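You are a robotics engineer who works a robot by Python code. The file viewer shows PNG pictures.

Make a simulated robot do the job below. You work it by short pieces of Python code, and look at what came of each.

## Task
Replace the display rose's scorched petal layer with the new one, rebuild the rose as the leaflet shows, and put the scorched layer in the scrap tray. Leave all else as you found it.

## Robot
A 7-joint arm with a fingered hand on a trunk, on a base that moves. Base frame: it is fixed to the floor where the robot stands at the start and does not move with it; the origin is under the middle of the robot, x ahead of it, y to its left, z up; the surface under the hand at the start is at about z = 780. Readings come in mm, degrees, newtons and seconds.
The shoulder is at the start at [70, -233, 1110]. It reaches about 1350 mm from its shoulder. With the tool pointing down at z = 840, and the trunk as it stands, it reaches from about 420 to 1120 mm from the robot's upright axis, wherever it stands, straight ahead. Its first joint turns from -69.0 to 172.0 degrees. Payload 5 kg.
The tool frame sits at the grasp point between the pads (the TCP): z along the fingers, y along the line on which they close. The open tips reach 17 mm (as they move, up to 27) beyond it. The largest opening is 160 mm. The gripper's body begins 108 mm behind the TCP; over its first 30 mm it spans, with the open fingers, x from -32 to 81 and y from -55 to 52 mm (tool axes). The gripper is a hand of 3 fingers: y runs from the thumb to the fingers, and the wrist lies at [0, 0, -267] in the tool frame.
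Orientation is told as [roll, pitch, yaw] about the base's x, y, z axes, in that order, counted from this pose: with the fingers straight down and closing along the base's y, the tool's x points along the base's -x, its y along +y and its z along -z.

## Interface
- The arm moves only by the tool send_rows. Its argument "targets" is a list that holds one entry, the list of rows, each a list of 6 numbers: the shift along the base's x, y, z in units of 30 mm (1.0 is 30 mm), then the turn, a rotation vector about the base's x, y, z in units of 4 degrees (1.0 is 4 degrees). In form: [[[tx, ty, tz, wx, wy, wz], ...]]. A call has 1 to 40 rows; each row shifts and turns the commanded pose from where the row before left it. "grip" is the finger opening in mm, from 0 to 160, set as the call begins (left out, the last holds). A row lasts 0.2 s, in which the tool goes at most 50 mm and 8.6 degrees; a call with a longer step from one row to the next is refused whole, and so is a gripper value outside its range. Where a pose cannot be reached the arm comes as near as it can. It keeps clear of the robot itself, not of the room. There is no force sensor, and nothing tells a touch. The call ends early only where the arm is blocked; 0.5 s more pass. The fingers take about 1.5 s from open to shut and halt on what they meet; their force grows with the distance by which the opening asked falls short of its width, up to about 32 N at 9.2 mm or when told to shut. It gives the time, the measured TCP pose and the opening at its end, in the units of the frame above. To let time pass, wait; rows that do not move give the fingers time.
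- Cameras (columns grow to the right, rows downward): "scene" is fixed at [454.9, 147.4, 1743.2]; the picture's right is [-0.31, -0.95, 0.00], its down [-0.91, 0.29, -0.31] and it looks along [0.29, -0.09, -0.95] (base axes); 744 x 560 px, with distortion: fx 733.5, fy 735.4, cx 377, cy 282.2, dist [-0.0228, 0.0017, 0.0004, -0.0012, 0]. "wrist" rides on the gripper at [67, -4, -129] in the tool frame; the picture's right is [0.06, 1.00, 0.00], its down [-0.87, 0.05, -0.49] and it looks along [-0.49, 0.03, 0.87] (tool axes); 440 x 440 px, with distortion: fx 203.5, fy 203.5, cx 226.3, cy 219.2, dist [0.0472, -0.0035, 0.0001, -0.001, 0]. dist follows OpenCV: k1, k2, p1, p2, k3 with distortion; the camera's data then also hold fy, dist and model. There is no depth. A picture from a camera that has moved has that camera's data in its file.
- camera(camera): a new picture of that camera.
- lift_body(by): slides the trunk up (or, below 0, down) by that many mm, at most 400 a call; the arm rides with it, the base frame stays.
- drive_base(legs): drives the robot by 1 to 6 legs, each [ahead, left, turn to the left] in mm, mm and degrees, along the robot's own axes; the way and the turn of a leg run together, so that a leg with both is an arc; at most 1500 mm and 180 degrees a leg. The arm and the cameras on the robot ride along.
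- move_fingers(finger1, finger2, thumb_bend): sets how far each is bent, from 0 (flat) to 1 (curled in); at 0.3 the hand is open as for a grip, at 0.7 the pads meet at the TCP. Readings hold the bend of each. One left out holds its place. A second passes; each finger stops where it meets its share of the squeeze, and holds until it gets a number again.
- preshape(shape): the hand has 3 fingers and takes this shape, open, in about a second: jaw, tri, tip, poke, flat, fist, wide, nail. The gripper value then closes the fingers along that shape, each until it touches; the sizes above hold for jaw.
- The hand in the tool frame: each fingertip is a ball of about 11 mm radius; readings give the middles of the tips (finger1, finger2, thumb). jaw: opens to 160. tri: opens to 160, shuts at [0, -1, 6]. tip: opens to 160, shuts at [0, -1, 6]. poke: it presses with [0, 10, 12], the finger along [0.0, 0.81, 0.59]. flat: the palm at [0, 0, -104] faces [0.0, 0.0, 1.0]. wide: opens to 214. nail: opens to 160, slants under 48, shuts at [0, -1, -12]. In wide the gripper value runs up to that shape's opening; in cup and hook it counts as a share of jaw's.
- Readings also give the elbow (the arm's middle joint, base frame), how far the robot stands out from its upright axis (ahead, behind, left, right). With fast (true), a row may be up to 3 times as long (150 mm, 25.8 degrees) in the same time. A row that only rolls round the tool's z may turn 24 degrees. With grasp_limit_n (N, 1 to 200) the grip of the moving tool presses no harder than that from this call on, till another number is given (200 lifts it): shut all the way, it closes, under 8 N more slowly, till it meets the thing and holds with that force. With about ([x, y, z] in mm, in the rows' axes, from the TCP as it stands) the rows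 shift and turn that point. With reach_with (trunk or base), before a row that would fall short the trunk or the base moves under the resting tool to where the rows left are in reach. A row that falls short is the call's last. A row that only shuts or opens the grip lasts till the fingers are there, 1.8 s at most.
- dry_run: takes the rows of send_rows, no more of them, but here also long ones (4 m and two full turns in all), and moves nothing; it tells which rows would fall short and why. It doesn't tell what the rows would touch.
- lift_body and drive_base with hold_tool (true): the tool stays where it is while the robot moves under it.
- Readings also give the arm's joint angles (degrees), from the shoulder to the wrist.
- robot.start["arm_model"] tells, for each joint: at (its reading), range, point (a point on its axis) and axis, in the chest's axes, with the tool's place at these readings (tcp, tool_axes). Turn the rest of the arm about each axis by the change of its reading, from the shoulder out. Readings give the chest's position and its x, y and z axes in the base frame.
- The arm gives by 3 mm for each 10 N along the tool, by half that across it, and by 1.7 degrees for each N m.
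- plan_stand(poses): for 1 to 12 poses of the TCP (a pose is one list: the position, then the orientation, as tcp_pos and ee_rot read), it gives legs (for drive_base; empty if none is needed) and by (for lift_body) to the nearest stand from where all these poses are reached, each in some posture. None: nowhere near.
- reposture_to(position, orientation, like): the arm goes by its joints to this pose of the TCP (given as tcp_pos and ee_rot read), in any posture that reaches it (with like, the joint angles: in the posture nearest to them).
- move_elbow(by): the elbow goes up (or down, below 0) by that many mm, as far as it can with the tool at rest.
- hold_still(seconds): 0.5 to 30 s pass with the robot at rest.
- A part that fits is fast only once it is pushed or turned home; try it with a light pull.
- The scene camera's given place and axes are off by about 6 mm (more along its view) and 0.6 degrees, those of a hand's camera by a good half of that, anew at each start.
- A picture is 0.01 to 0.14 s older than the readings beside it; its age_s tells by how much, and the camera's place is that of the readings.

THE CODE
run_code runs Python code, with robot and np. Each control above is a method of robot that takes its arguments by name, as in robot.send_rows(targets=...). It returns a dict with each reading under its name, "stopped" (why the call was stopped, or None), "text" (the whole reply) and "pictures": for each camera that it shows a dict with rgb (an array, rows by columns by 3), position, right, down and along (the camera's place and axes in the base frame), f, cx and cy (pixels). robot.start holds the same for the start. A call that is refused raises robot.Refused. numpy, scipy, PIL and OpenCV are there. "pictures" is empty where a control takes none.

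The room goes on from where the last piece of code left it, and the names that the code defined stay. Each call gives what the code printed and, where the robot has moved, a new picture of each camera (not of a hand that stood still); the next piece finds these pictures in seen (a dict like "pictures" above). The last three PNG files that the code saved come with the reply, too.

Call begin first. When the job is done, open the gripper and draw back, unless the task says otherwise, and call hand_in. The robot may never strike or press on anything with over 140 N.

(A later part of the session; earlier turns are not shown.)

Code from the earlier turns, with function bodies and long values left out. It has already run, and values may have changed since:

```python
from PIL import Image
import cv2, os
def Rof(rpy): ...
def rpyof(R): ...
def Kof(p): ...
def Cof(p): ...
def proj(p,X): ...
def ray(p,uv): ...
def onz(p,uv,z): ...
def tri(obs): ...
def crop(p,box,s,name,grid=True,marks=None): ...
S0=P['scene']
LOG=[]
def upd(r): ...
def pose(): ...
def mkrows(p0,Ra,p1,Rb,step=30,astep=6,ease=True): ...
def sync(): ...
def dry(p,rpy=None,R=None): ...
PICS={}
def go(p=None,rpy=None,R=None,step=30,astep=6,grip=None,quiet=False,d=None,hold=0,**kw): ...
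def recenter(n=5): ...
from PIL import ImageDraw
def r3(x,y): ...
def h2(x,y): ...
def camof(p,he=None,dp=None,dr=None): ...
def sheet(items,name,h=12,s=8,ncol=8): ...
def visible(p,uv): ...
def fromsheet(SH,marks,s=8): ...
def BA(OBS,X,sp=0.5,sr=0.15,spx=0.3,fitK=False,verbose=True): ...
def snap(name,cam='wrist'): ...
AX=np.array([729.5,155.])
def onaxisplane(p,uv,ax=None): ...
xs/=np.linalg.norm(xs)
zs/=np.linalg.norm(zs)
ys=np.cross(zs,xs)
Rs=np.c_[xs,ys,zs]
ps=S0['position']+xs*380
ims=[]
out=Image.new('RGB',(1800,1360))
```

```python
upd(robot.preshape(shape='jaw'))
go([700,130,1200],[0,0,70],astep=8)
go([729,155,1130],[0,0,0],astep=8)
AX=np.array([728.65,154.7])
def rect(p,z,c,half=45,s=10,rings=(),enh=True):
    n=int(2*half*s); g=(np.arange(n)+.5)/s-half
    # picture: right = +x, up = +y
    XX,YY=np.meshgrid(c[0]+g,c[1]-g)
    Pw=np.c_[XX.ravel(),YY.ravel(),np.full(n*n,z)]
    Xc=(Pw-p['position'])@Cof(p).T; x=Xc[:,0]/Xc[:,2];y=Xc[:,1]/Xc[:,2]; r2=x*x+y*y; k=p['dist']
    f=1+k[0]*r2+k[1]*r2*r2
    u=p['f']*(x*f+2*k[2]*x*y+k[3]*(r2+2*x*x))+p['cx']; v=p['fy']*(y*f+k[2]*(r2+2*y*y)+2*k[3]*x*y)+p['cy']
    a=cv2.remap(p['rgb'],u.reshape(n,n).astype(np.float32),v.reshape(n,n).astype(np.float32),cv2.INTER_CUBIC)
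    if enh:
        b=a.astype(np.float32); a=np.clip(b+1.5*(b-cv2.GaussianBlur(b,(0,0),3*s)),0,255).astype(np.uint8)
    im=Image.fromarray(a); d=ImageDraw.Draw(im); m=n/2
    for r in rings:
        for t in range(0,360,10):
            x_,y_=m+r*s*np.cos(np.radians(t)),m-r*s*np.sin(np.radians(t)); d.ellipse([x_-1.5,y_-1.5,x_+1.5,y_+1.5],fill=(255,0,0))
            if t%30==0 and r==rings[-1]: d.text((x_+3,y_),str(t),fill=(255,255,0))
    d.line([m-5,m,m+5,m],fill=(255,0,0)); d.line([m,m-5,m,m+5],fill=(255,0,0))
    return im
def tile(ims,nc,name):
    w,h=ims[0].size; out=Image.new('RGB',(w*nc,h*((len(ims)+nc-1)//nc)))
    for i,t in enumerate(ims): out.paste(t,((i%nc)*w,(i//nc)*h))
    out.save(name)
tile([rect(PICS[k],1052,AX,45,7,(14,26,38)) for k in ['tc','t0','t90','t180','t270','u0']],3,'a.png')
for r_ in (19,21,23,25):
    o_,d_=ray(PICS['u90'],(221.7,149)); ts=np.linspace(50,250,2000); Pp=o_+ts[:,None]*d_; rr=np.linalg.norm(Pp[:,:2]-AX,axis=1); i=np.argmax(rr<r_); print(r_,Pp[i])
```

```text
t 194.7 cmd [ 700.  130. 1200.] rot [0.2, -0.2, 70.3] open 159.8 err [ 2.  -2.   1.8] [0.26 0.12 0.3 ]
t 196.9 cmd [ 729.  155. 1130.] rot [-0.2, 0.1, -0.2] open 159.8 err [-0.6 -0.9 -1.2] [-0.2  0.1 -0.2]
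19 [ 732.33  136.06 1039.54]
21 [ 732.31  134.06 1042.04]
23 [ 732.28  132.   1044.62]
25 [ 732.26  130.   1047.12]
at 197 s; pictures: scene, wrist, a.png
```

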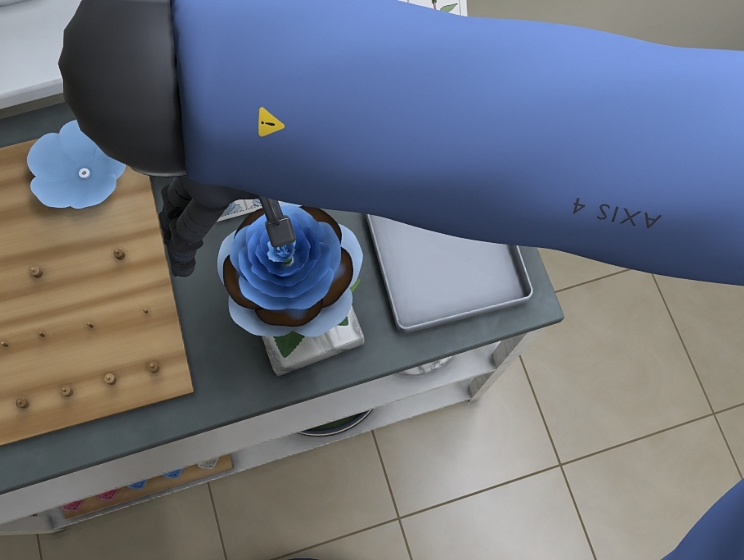

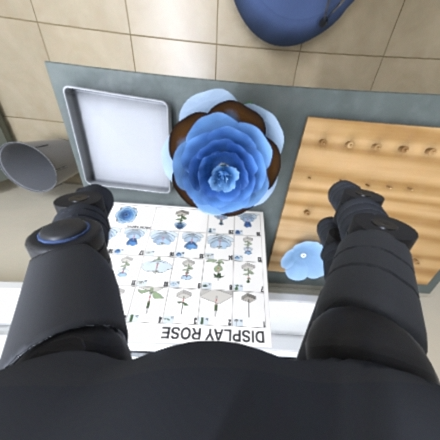

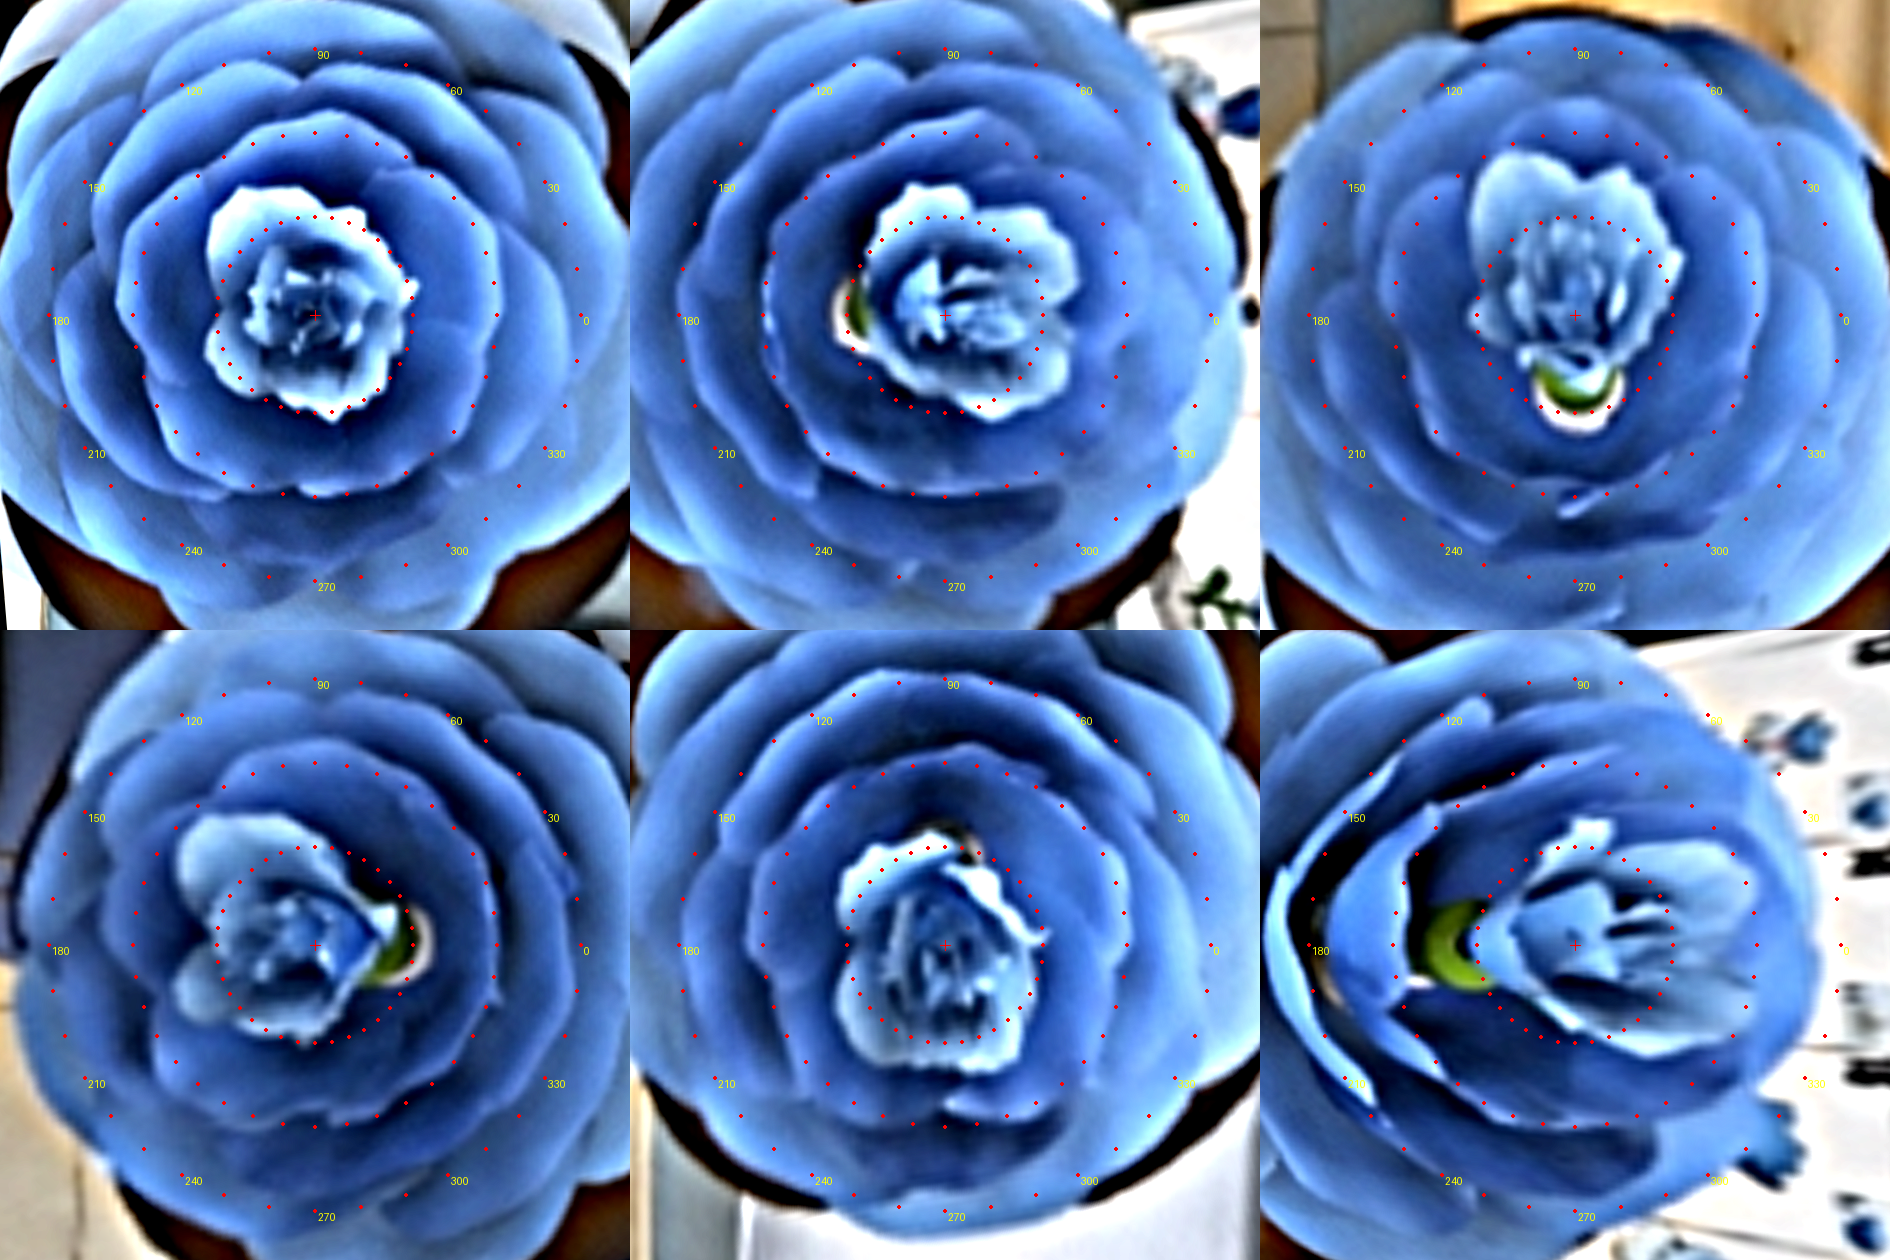

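```python
def ty(yaw): return np.array([-np.sin(np.radians(yaw)),np.cos(np.radians(yaw))])
def txv(yaw): return np.array([-np.cos(np.radians(yaw)),-np.sin(np.radians(yaw))])
yaw=3
c=AX-2.2*ty(yaw)
go([*c,1090],[0,0,yaw],grip=36,hold=4)
ks=[]
for z in [1076,1072,1070,1068]:
    r=go([*c,z],step=3,hold=1); snap(f'bud_d{z}'); ks.append(f'bud_d{z}'); print(r['fingertips'])
tile([crop(PICS[k],(150,130,300,280),4,None) for k in ks],2,'a.png')
def flow(pa,pb,z,c,half=60,s=3,win=21):
    A=np.array(rect(pa,z,c,half,s,enh=False).convert('L')); B=np.array(rect(pb,z,c,half,s,enh=False).convert('L'))
    return Image.fromarray(np.dstack([A,B,B]))
tile([flow(PICS[ks[0]],PICS[k],1050,AX,50,6) for k in ks[1:]],3,'b.png')
```

```text
t 198.5 cmd [ 728.77  152.5  1090.  ] rot [-0.4, -0.1, 3.2] open 69.2 err [1.33 0.1  0.5 ] [-0.39 -0.12  0.2 ]
t 199.9 cmd [ 728.77  152.5  1076.  ] rot [-0.3, 0.0, 3.2] open 36.3 err [-0.47 -0.1  -0.9 ] [-0.3  -0.02  0.2 ]
[[15.5, 28.3, 6.3], [-15.0, 27.7, 5.8], [0.1, -30.0, 5.7]]
t 200.8 cmd [ 728.77  152.5  1072.  ] rot [-0.3, 0.0, 3.2] open 36.3 err [-0.17 -0.5  -0.4 ] [-0.3  -0.02  0.2 ]
[[15.5, 28.3, 6.3], [-15.0, 27.7, 5.8], [0.1, -30.0, 5.7]]
t 201.3 cmd [ 728.77  152.5  1070.  ] rot [-0.3, 0.0, 3.2] open 36.6 err [ 1.33 -0.4   0.  ] [-0.3  -0.02  0.2 ]
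[[15.5, 28.3, 6.3], [-15.0, 27.7, 5.8], [0.1, -30.0, 5.7]]
t 201.8 cmd [ 728.77  152.5  1068.  ] rot [-0.3, 0.0, 3.2] open 36.6 err [-0.17 -1.7  -0.2 ] [-0.3  -0.02  0.2 ]
[[15.0, 28.2, 5.8], [-15.0, 27.7, 5.8], [0.1, -30.0, 5.7]]
at 202 s; pictures: scene, wrist, a.png, b.png
```

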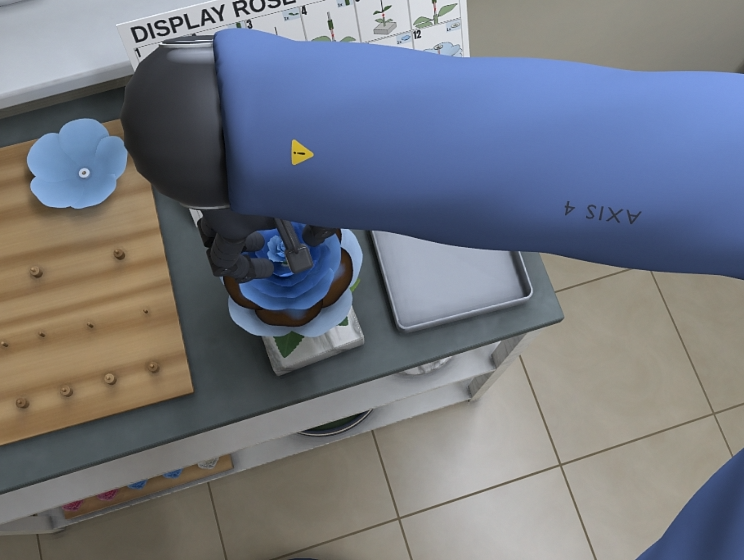

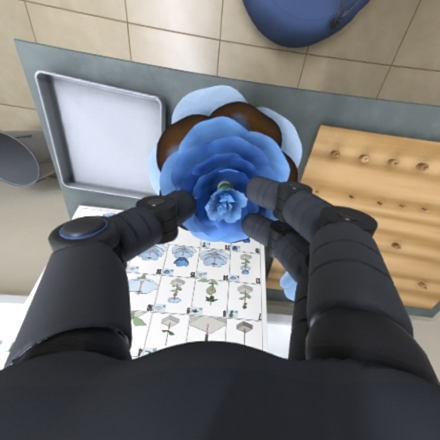

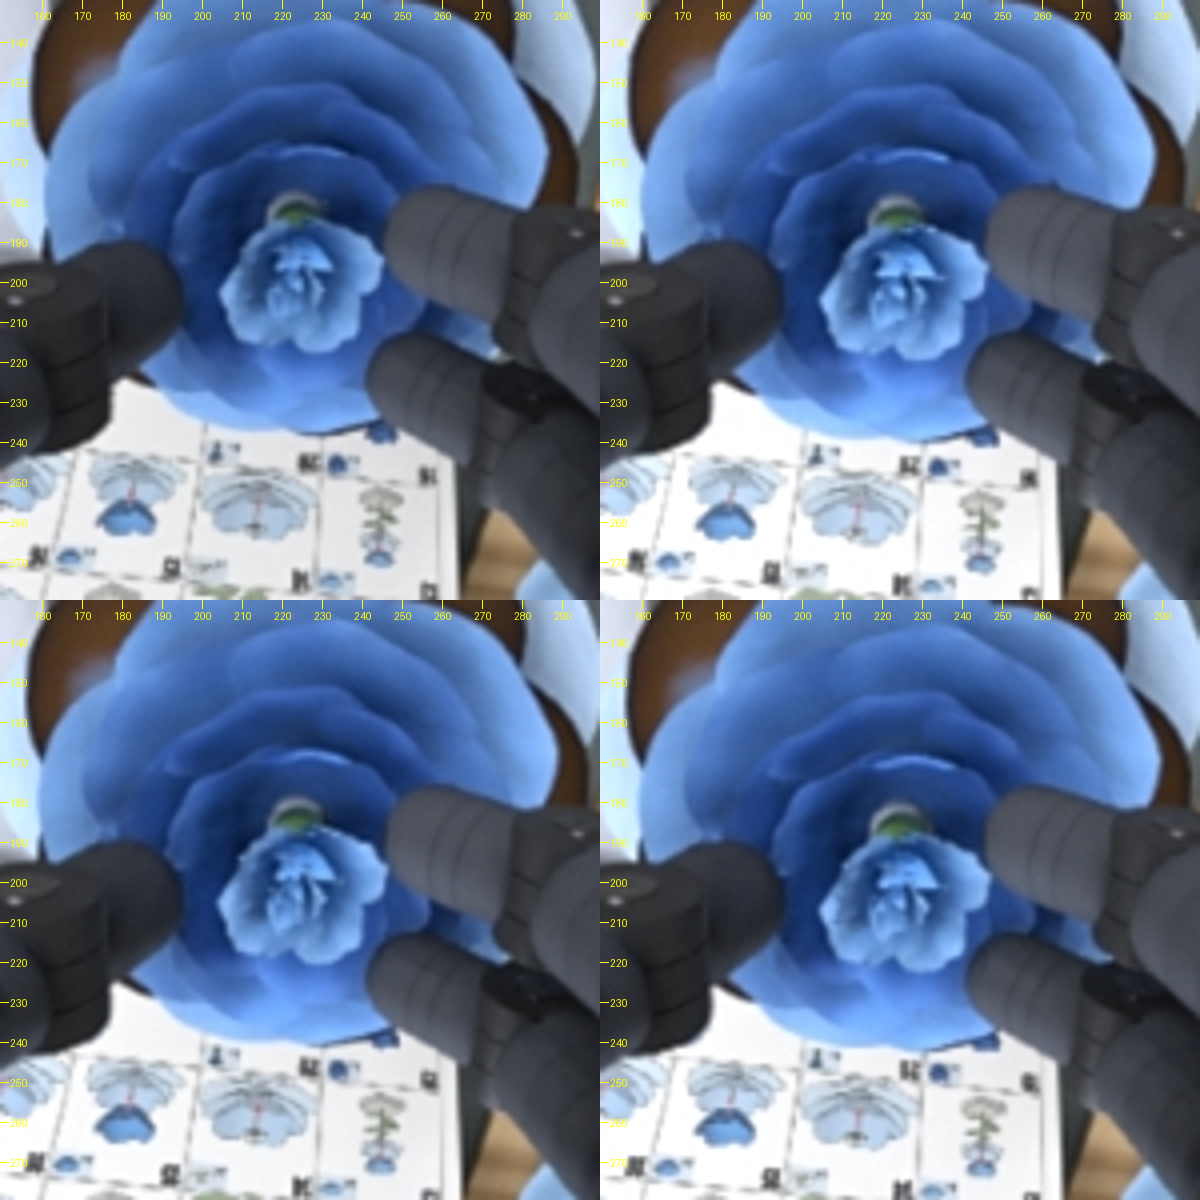

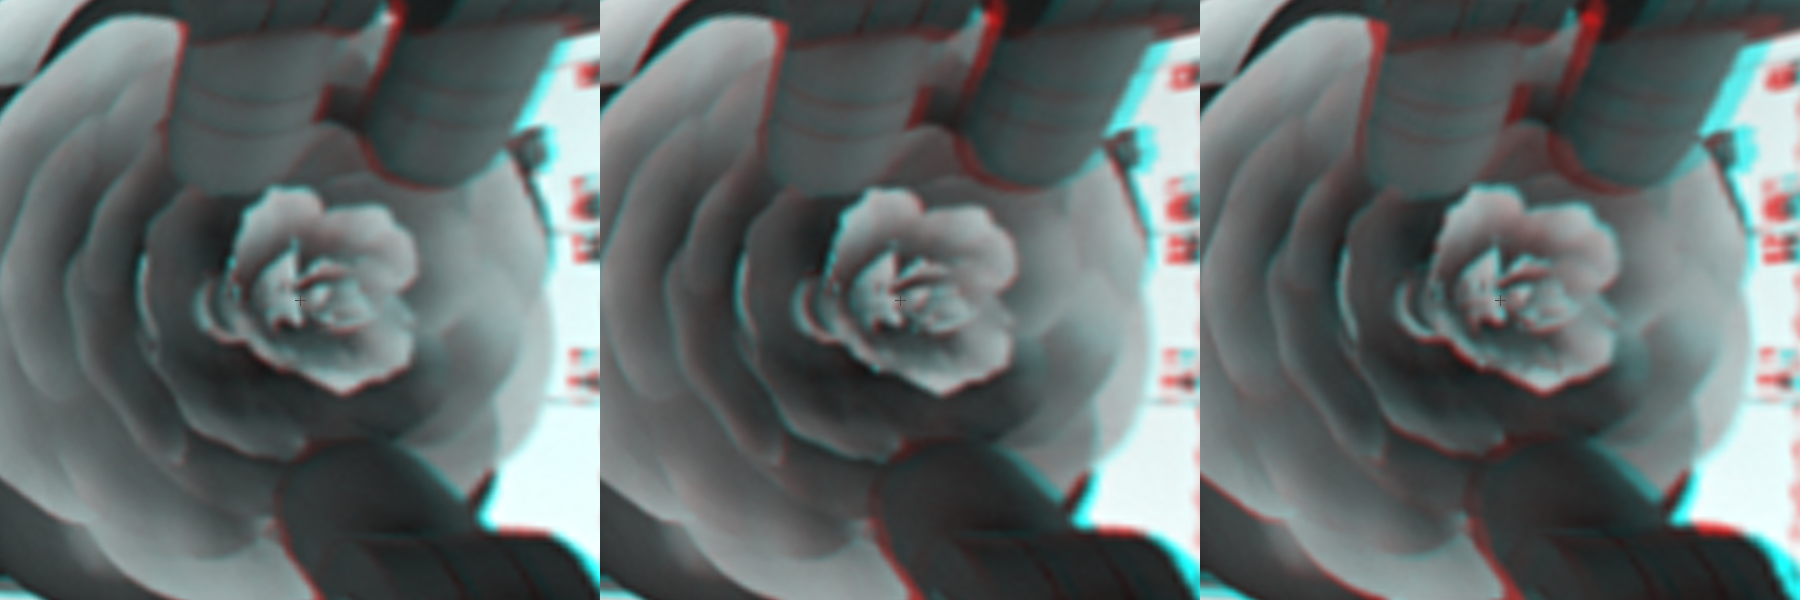

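```python
def close(g=0,F=4,n=3):
    r=go(grip=g,grasp_limit_n=F,hold=n,quiet=True)
    for i in range(6):
        o0=r['opening']; r=go(hold=2,quiet=True)
        if abs(r['opening']-o0)<0.05: break
    print('t',r['time_s'],'open',r['opening'],r['fingertips'],r['bend'],'err',LOG[-1][2],LOG[-1][3]); return r
go(d=[0,0,0.5])
r=close(12,4)
print(r['text'])
a=snap('bud_g')
tile([crop(PICS[k],(150,130,300,280),5,None) for k in ['bud_d1068','bud_g']],2,'a.png')
flow(PICS['bud_d1070'],a,1050,AX,50,8).save('b.png')
```

```text
t 202.2 cmd [ 728.77  152.5  1068.5 ] rot [-0.3, 0.0, 3.2] open 36.6 err [ 0.23 -1.6  -0.5 ] [-0.3  -0.02  0.2 ]
t 205.2 open 20.2 [[15.6, 20.5, 5.7], [-14.9, 20.0, 6.0], [-0.1, -18.9, 4.1]] [0.65, 0.66, 0.65] err [ 0.83 -0.2   0.9 ] [-0.09 -0.11  0.1 ]
time_s: 205.2
tcp_pos: [729.6, 152.3, 1069.4]
ee_rot: [-0.1, -0.1, 3.1]
opening: 20.2
shape: jaw
bend: [0.65, 0.66, 0.65]
fingertips: [[15.6, 20.5, 5.7], [-14.9, 20.0, 6.0], [-0.1, -18.9, 4.1]]
joint angles: [150.0, 41.5, -125.4, 124.4, -73.9, 39.2, 71.1]
elbow: [454.7, -188.7, 1478.5]
joints allow a turn about the tool's z of: [100.0, -240.0]
trunk travel left (down, up): [-500.0, 440.0]
robot x, y, heading: [152.5, 395.6, -0.1]
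stands out: [641.0, 280.0, 280.0, 684.0]
chest position: [153.8, 391.2, 1107.7]
chest axes: [[1.0, -0.007, -0.003], [0.0071, 1.0, 0.0037], [0.003, -0.0037, 1.0]]
at 205 s; pictures: scene, wrist, a.png, b.png
```

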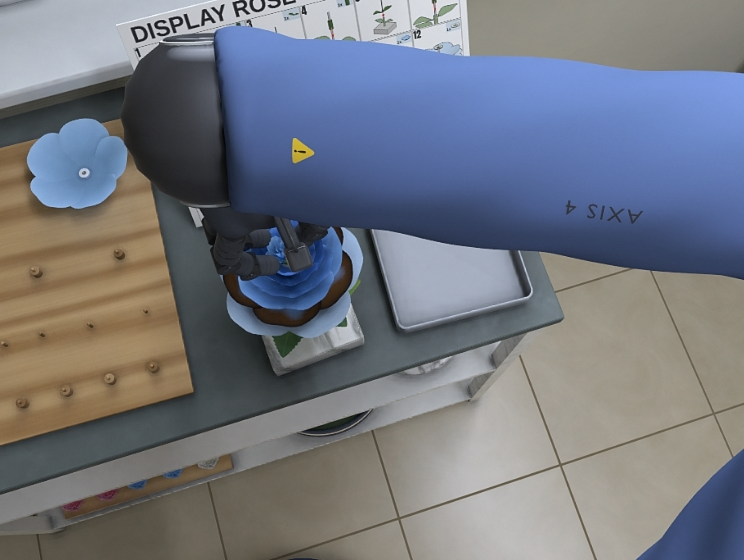

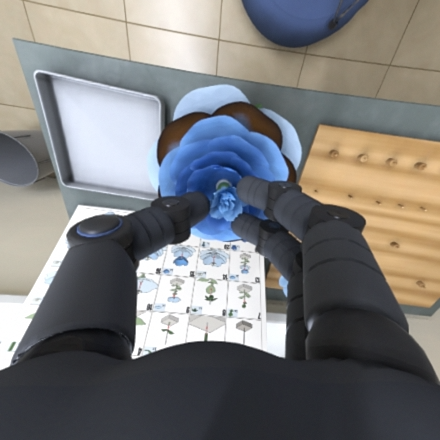

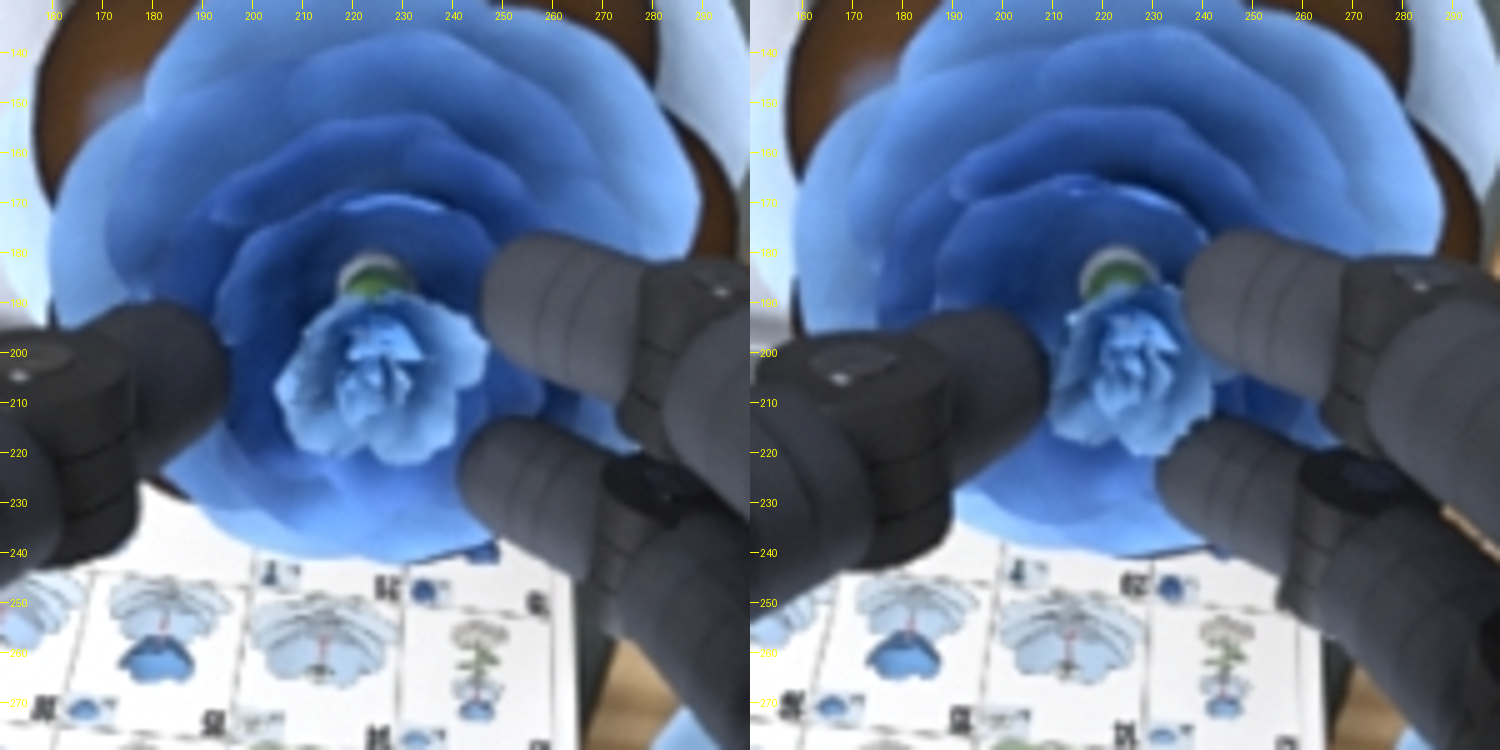

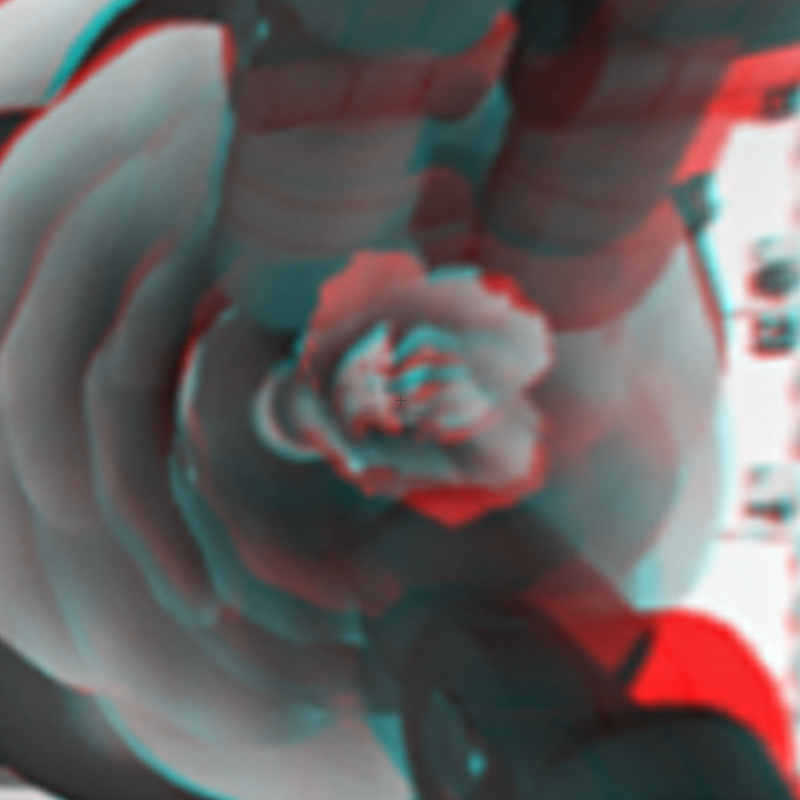

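```python
ks=['bud_g']
for i in range(3):
    r=go(d=[0,0,2.5],step=1.25,hold=1); print(r['fingertips']); snap(f'bud_l{i}'); ks.append(f'bud_l{i}')
tile([crop(PICS[k],(160,140,290,270),5,None) for k in ks],2,'a.png')
```

```text
t 209.8 cmd [ 728.77  152.5  1071.  ] rot [-0.2, 0.0, 3.1] open 19.7 err [ 0.33 -0.8   1.  ] [-0.2  -0.01  0.1 ]
[[15.2, 19.1, 5.3], [-14.9, 17.7, 5.6], [-0.1, -18.9, 4.1]]
t 210.9 cmd [ 728.77  152.5  1073.5 ] rot [-0.2, 0.0, 3.1] open 15.8 err [ 0.33 -2.   -0.7 ] [-0.2  -0.01  0.1 ]
[[14.6, 16.9, 6.1], [-14.9, 16.4, 4.5], [-0.5, -17.6, 4.1]]
t 212.1 cmd [ 728.77  152.5  1076.  ] rot [-0.2, 0.0, 3.1] open 11.8 err [ 0.33 -0.3   0.5 ] [-0.2  -0.01  0.1 ]
[[14.6, 15.9, 6.1], [-15.3, 14.7, 6.2], [0.3, -15.7, 4.1]]
at 212 s; pictures: scene, wrist, a.png
```

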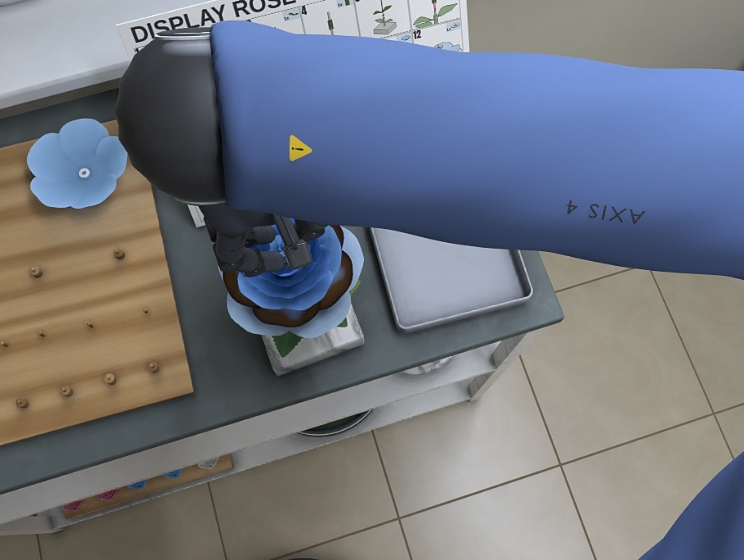

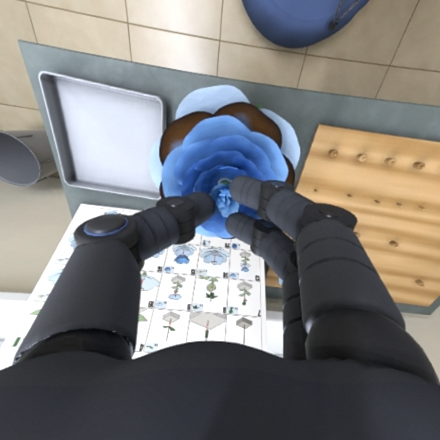

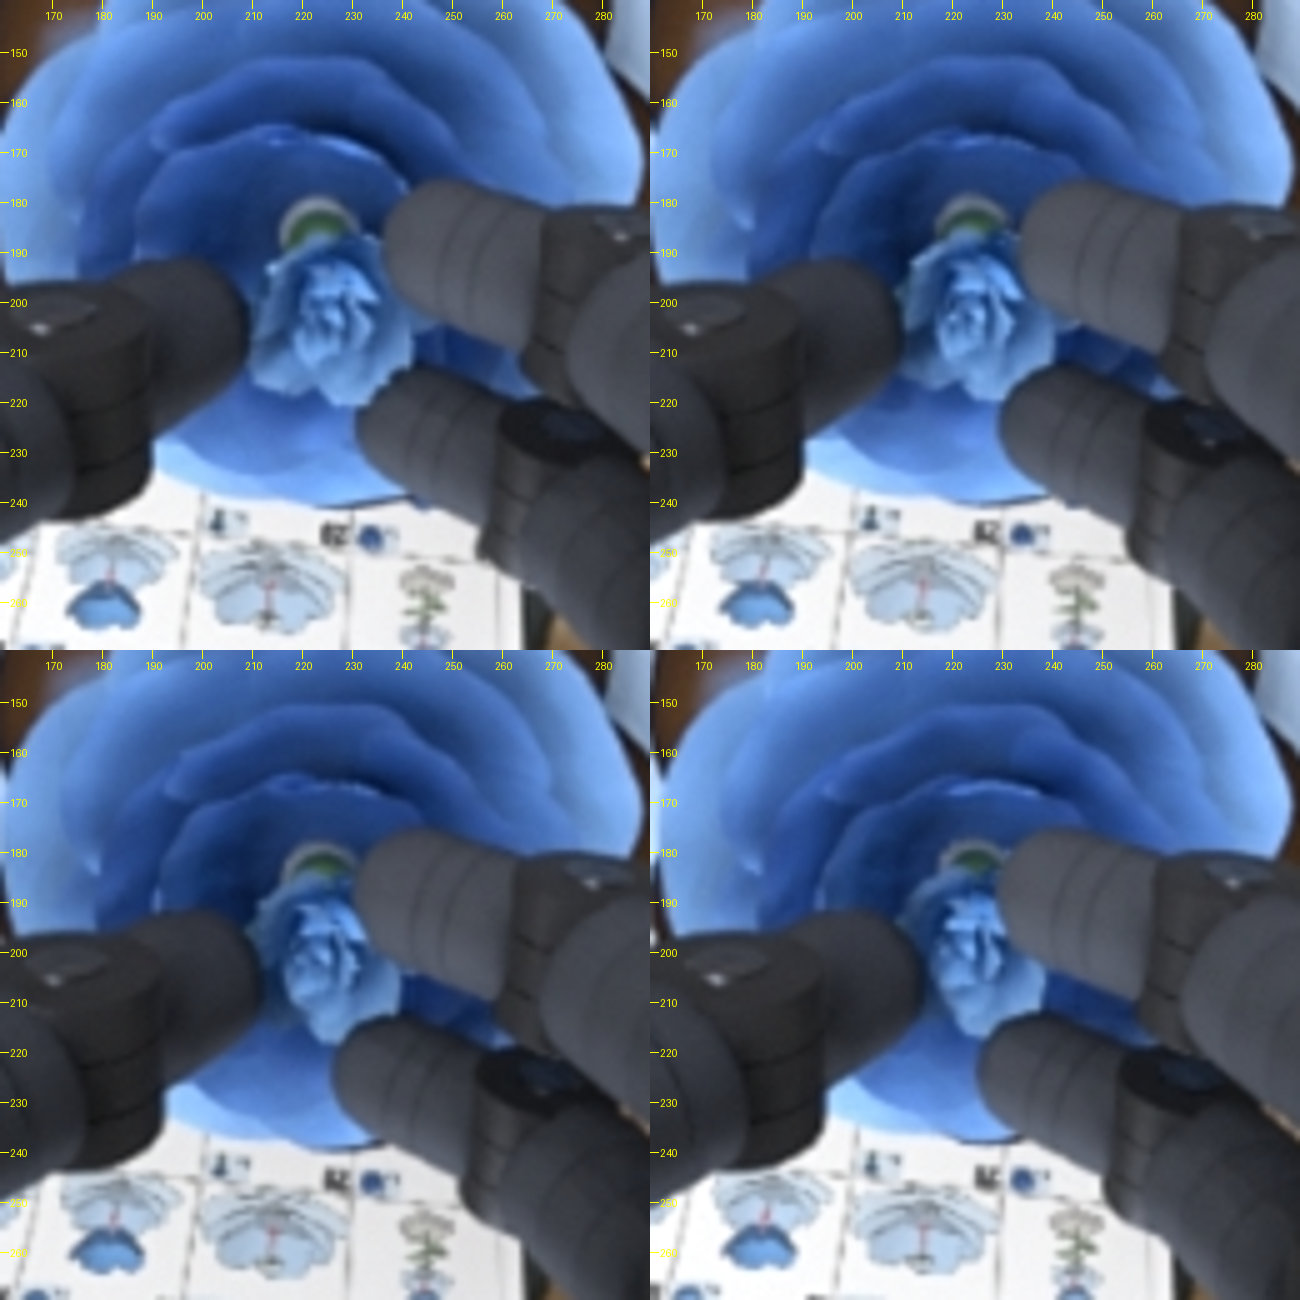

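```python
go(grip=32,hold=3)
go([*(AX-2.6*ty(3)),1069.3],step=2.5,hold=1); snap('bud_d')
r=close(0,15)
snap('bud_g2'); snap('sc_g2','scene')
ks=['bud_g2']
for i in range(3):
    r=go(d=[0,0,2],step=1,hold=1); print(r['fingertips']); snap(f'bud_m{i}'); ks.append(f'bud_m{i}')
tile([crop(PICS[k],(160,140,290,270),5,None) for k in ks],2,'a.png')
```

```text
t 213.6 cmd [ 728.77  152.5  1076.  ] rot [-0.4, 0.0, 3.1] open 32.0 err [ 0.43 -0.4   0.4 ] [-0.4  -0.02  0.1 ]
t 214.7 cmd [ 728.79  152.1  1069.3 ] rot [-0.4, 0.0, 3.1] open 32.0 err [ 1.51 -1.3  -0.6 ] [-0.4  -0.02  0.1 ]
t 217.7 open 20.5 [[14.9, 21.8, 6.1], [-14.4, 21.3, 5.3], [0.0, -19.0, 3.9]] [0.65, 0.65, 0.66] err [ 1.01 -0.9   0.5 ] [-0.3  -0.02  0.1 ]
t 218.5 cmd [ 728.79  152.1  1071.3 ] rot [-0.3, 0.0, 3.1] open 20.2 err [ 0.41 -1.1  -0.1 ] [-0.3  -0.02  0.1 ]
[[14.9, 21.8, 6.1], [-14.4, 21.3, 5.3], [0.0, -19.0, 3.9]]
t 219.6 cmd [ 728.79  152.1  1073.3 ] rot [-0.3, 0.0, 3.1] open 14.8 err [-0.59 -1.4   0.2 ] [-0.3  -0.02  0.1 ]
[[14.8, 16.6, 4.7], [-14.9, 15.4, 4.4], [-0.9, -12.5, 2.6]]
t 220.3 cmd [ 728.79  152.1  1075.3 ] rot [-0.3, 0.0, 3.1] open 13.7 err [-0.59 -1.   -1.5 ] [-0.3  -0.02  0.1 ]
[[14.4, 16.3, 4.8], [-14.9, 15.4, 4.4], [-0.7, -11.6, 1.7]]
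at 220 s; pictures: scene, wrist, a.png
```

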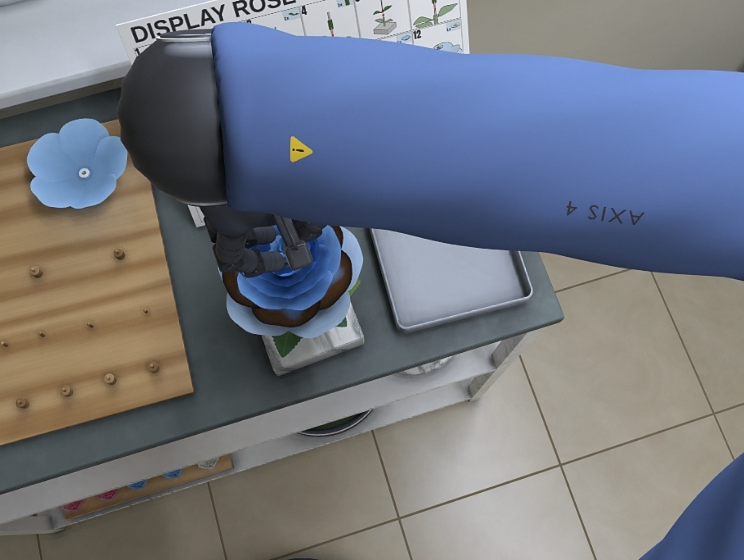

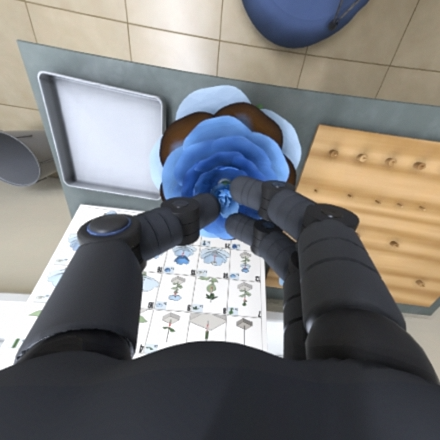

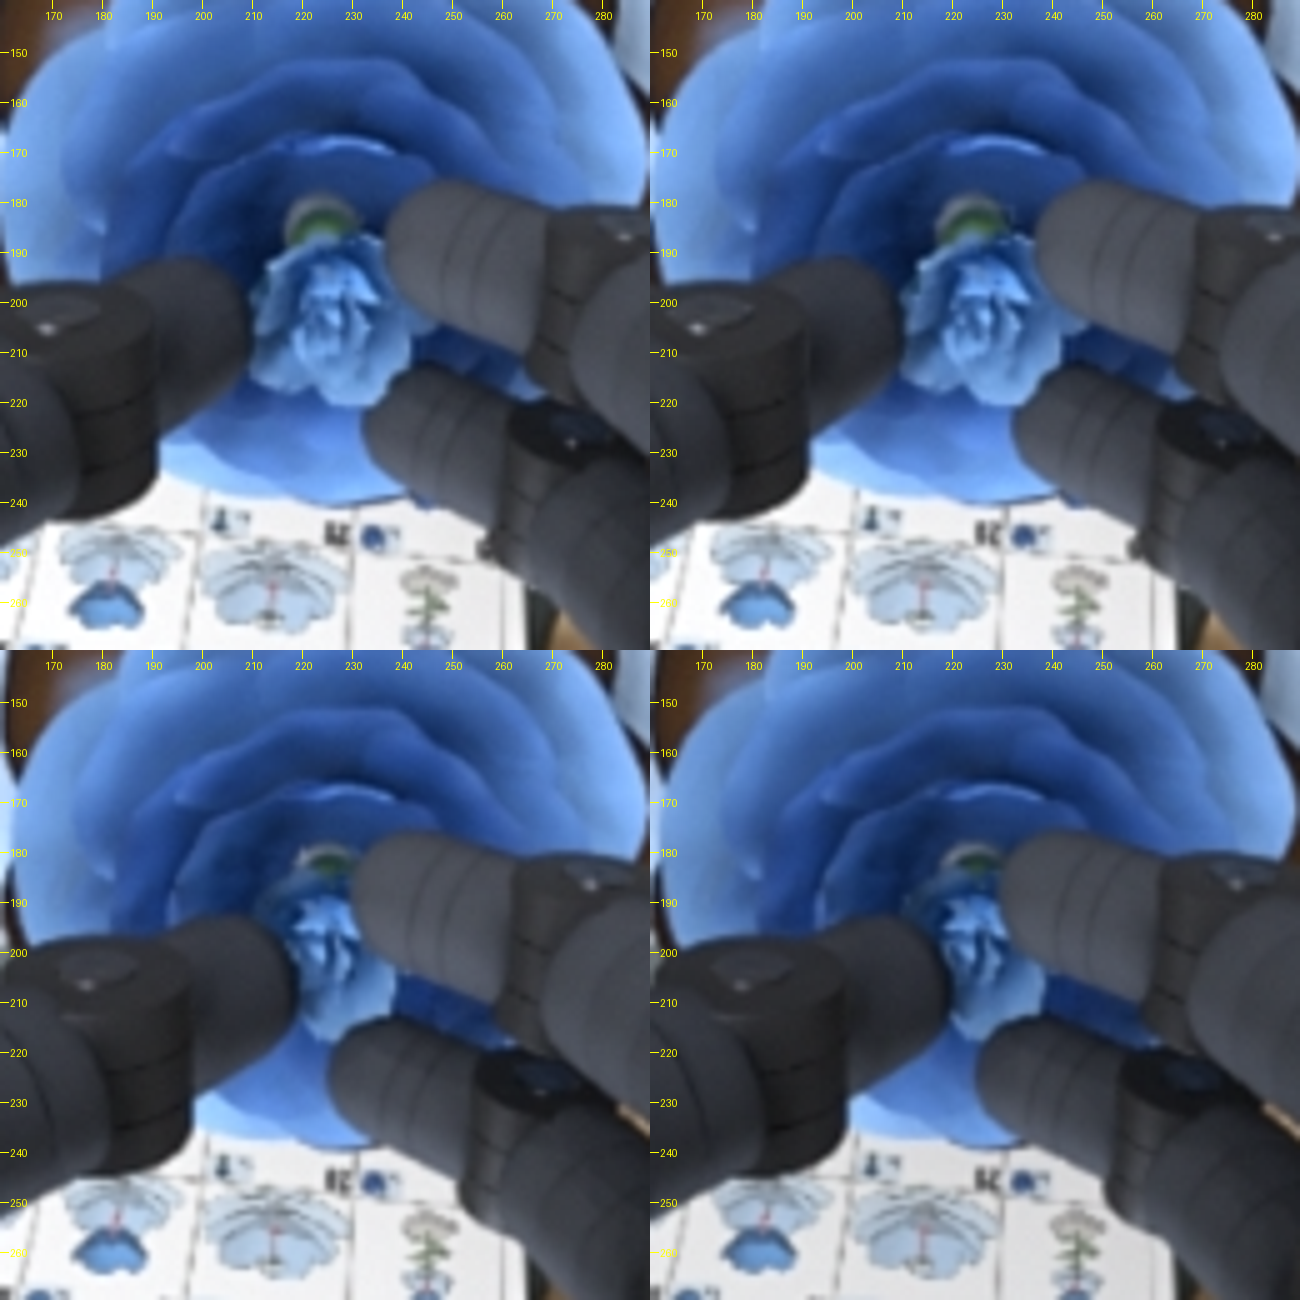

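```python
go(grip=34,hold=3)
snap('bud_o')
def shift(pa,pb,box):
    x0,y0,x1,y1=box
    A=cv2.cvtColor(pa['rgb'],cv2.COLOR_RGB2GRAY).astype(np.float32);B=cv2.cvtColor(pb['rgb'],cv2.COLOR_RGB2GRAY).astype(np.float32)
    T=A[y0:y1,x0:x1]; m=8
    Rr=cv2.matchTemplate(B[max(y0-m,0):y1+m,max(x0-m,0):x1+m],T,cv2.TM_CCOEFF_NORMED); j,i=np.unravel_index(Rr.argmax(),Rr.shape)
    Wm=np.array([[1,0,max(x0-m,0)+i],[0,1,max(y0-m,0)+j]],np.float32)
    try: cc,Wm=cv2.findTransformECC(T,B,Wm,cv2.MOTION_TRANSLATION,(3,100,1e-5),None,3)
    except Exception as e: cc=-1
    return np.array([Wm[0,2]-x0,Wm[1,2]-y0,cc])
for k in ['bud_g2','bud_m0','bud_m1','bud_m2','bud_o','bud_d1076']:
    print(k,PICS[k]['cp'][2],'bud',shift(PICS['bud_d'],PICS[k],(217,194,231,211)),'L2/L1',shift(PICS['bud_d'],PICS[k],(190,84,260,125)),'tray',shift(PICS['bud_d'],PICS[k],(25,60,100,130)),'leaflet',shift(PICS['bud_d'],PICS[k],(170,250,250,320)))
tile([crop(PICS[k],(160,140,290,270),5,None) for k in ['bud_d1076','bud_o']],2,'a.png')
crop(PICS['l2'],(330,60,440,200),1,None)
crop(PICS['l1'],(355,85,415,155),14,None,grid=False).rotate(180).save('b.png')
```

```text
t 221.9 cmd [ 728.79  152.1  1075.3 ] rot [-0.5, 0.0, 3.1] open 34.3 err [ 0.31 -0.7  -0.3 ] [-0.5  -0.03  0.1 ]
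bud_g2 1069.3 bud [ 1.88 -0.36  0.93] L2/L1 [ 0.1  -1.24  1.  ] tray [-0.45 -0.56  1.  ] leaflet [-0.22 -0.55  0.98]
bud_m0 1071.3 bud [ 2.05 -0.5   0.94] L2/L1 [ 0.78 -1.05  1.  ] tray [ 0.18 -0.59  1.  ] leaflet [ 0.03 -0.74  0.99]
bud_m1 1073.3 bud [ 1.52  0.07 -1.  ] L2/L1 [1.23 0.29 1.  ] tray [2.14 0.55 1.  ] leaflet [ 0.32 -1.78  0.97]
bud_m2 1075.3 bud [ 0.53 -0.35 -1.  ] L2/L1 [0.67 0.19 1.  ] tray [1.94 0.39 1.  ] leaflet [ 0.08 -1.98  0.97]
bud_o 1075.3 bud [-1.15 -4.35  0.93] L2/L1 [ 0.56 -0.24  1.  ] tray [2.52 0.19 1.  ] leaflet [ 0.03 -2.5   0.97]
bud_d1076 1076.0 bud [-0.61 -2.66  0.92] L2/L1 [-3.85  0.71  0.97] tray [2.64 0.7  1.  ] leaflet [-0.26 -2.54  0.96]
at 222 s; pictures: scene, wrist, a.png, b.png
```

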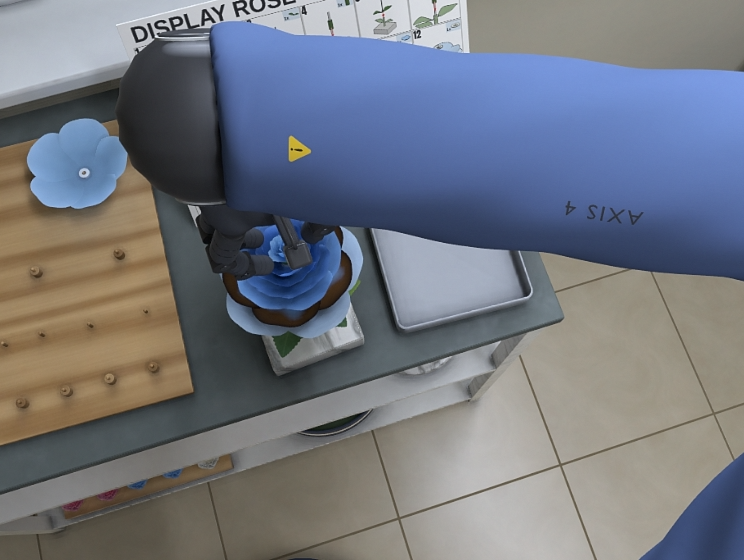

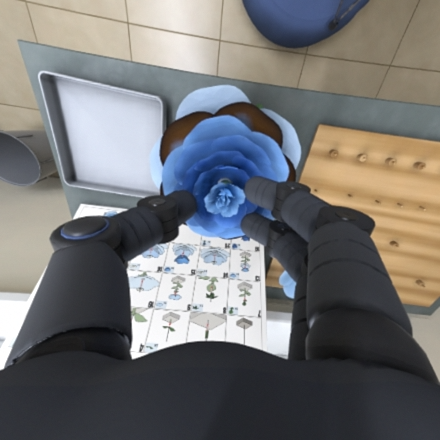

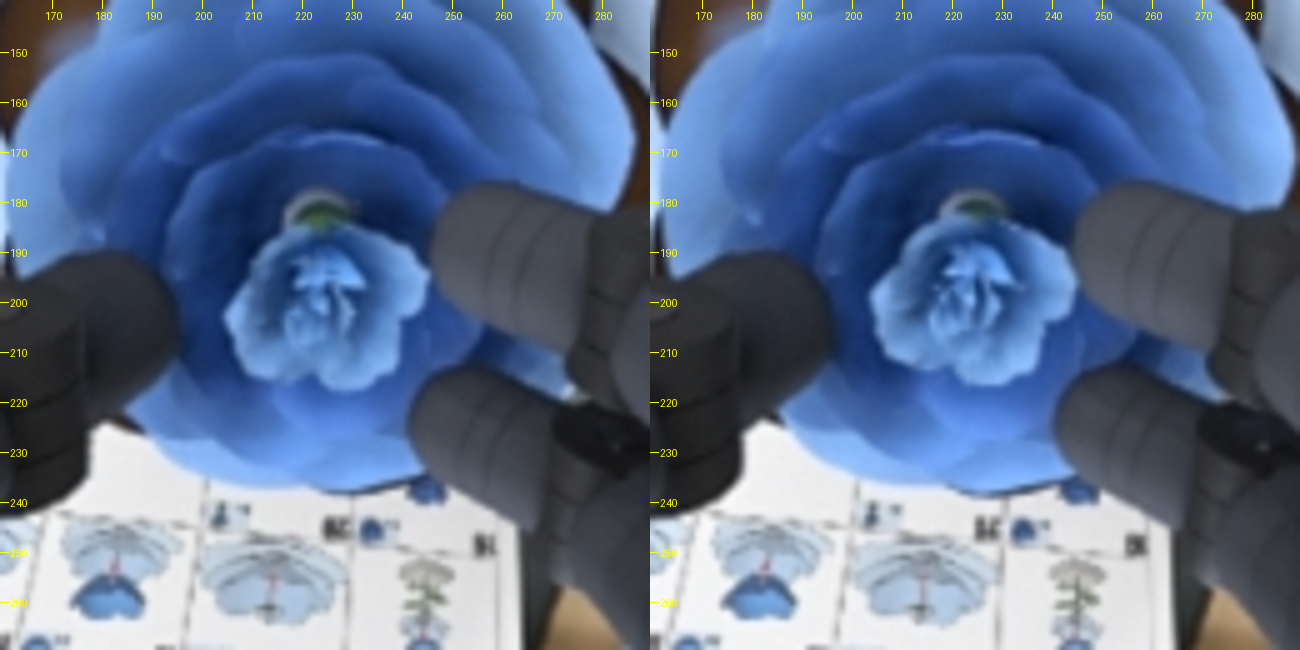

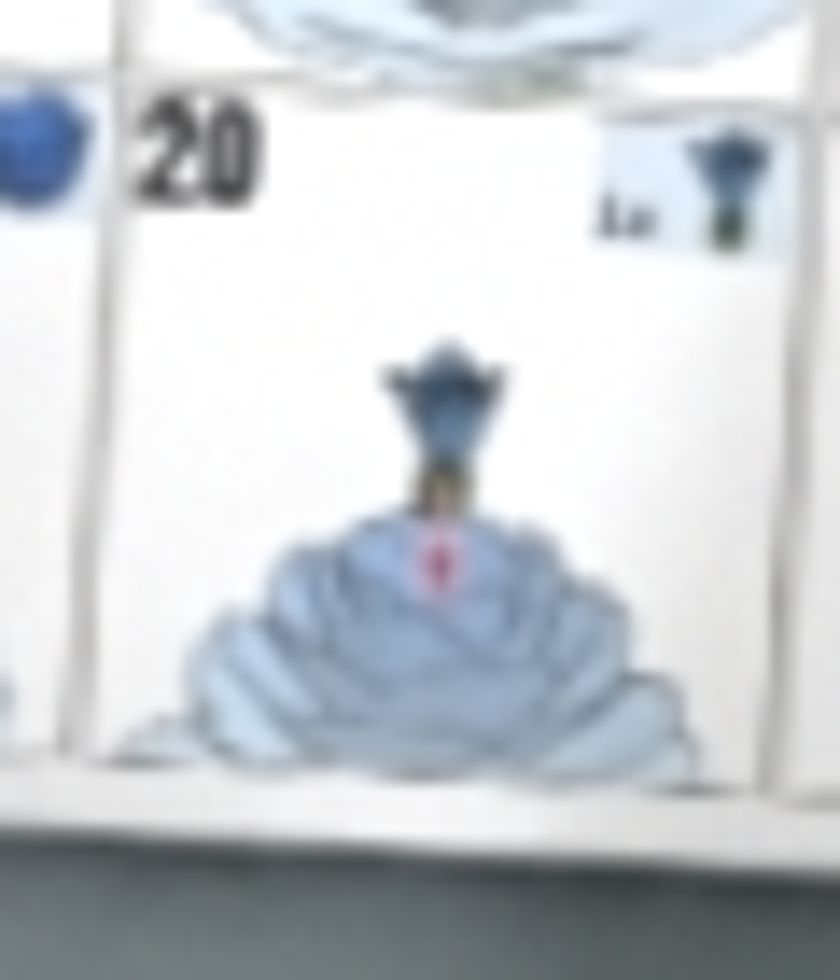

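```python
go(d=[0,0,25],step=10)
go([731,155,1100],[0,0,0],grip=160,hold=6,grasp_limit_n=200)
go([800,155,1085],[0,0,0],hold=2); snap('tc_b')
go([731,155,1110],[0,0,0])
go([731,155,1110],[0,0,90],astep=8)
go([731,155,1085],[0,-28,90],hold=2); snap('u90_b')
go([731,165,1050],[0,-58,90],hold=2); snap('v90_b')
go([731,155,1100],[0,-28,90])
go([731,155,1110],[0,0,0],astep=8)
tile([crop(PICS[k],(130,0,320,190),4.5,None) for k in ['tc','tc_b']]+[crop(PICS[k],(130,70,320,260),4.5,None) for k in ['v90','v90_b']],2,'a.png')
tile([crop(PICS[k],(170,110,280,220),7,None) for k in ['u90','u90_b']],2,'b.png')
```

```text
t 222.9 cmd [ 728.79  152.1  1100.3 ] rot [-0.3, -0.1, 3.0] open 34.3 err [ 1.41  0.3  -0.7 ] [-0.29 -0.12 -0.  ]
t 224.4 cmd [ 731.  155. 1100.] rot [-0.2, 0.1, 0.3] open 158.7 err [ 0.8 -0.7 -0.8] [-0.2  0.1  0.3]
t 225.6 cmd [ 800.  155. 1085.] rot [-0.2, 0.1, 0.3] open 158.8 err [-1.1 -1.6 -0.6] [-0.2  0.1  0.3]
t 226.7 cmd [ 731.  155. 1110.] rot [-0.2, -0.2, 0.3] open 158.8 err [-0.7 -0.4 -0.2] [-0.2 -0.2  0.3]
t 229.5 cmd [ 731.  155. 1110.] rot [-0.3, -0.3, 90.2] open 158.8 err [ 1.6 -2.   0.2] [ 0.3 -0.3  0.2]
t 231.0 cmd [ 731.  155. 1085.] rot [-0.1, -27.9, 90.2] open 158.8 err [ 0.  -0.7 -0.6] [-0.1  -0.09  0.15]
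t 232.8 cmd [ 731.  165. 1050.] rot [-1.0, -58.1, 90.7] open 158.8 err [-0.6 -0.1 -1. ] [ 0.1  -0.53 -0.15]
t 235.1 cmd [ 731.  155. 1100.] rot [-0.2, -28.1, 89.9] open 158.8 err [-0.6  1.3 -0.1] [ 0.1  -0.18 -0.19]
t 238.1 cmd [ 731.  155. 1110.] rot [-0.4, -0.1, 0.1] open 158.8 err [-0.1  0.9 -1.3] [-0.4 -0.1  0.1]
at 238 s; pictures: scene, wrist, a.png, b.png
```

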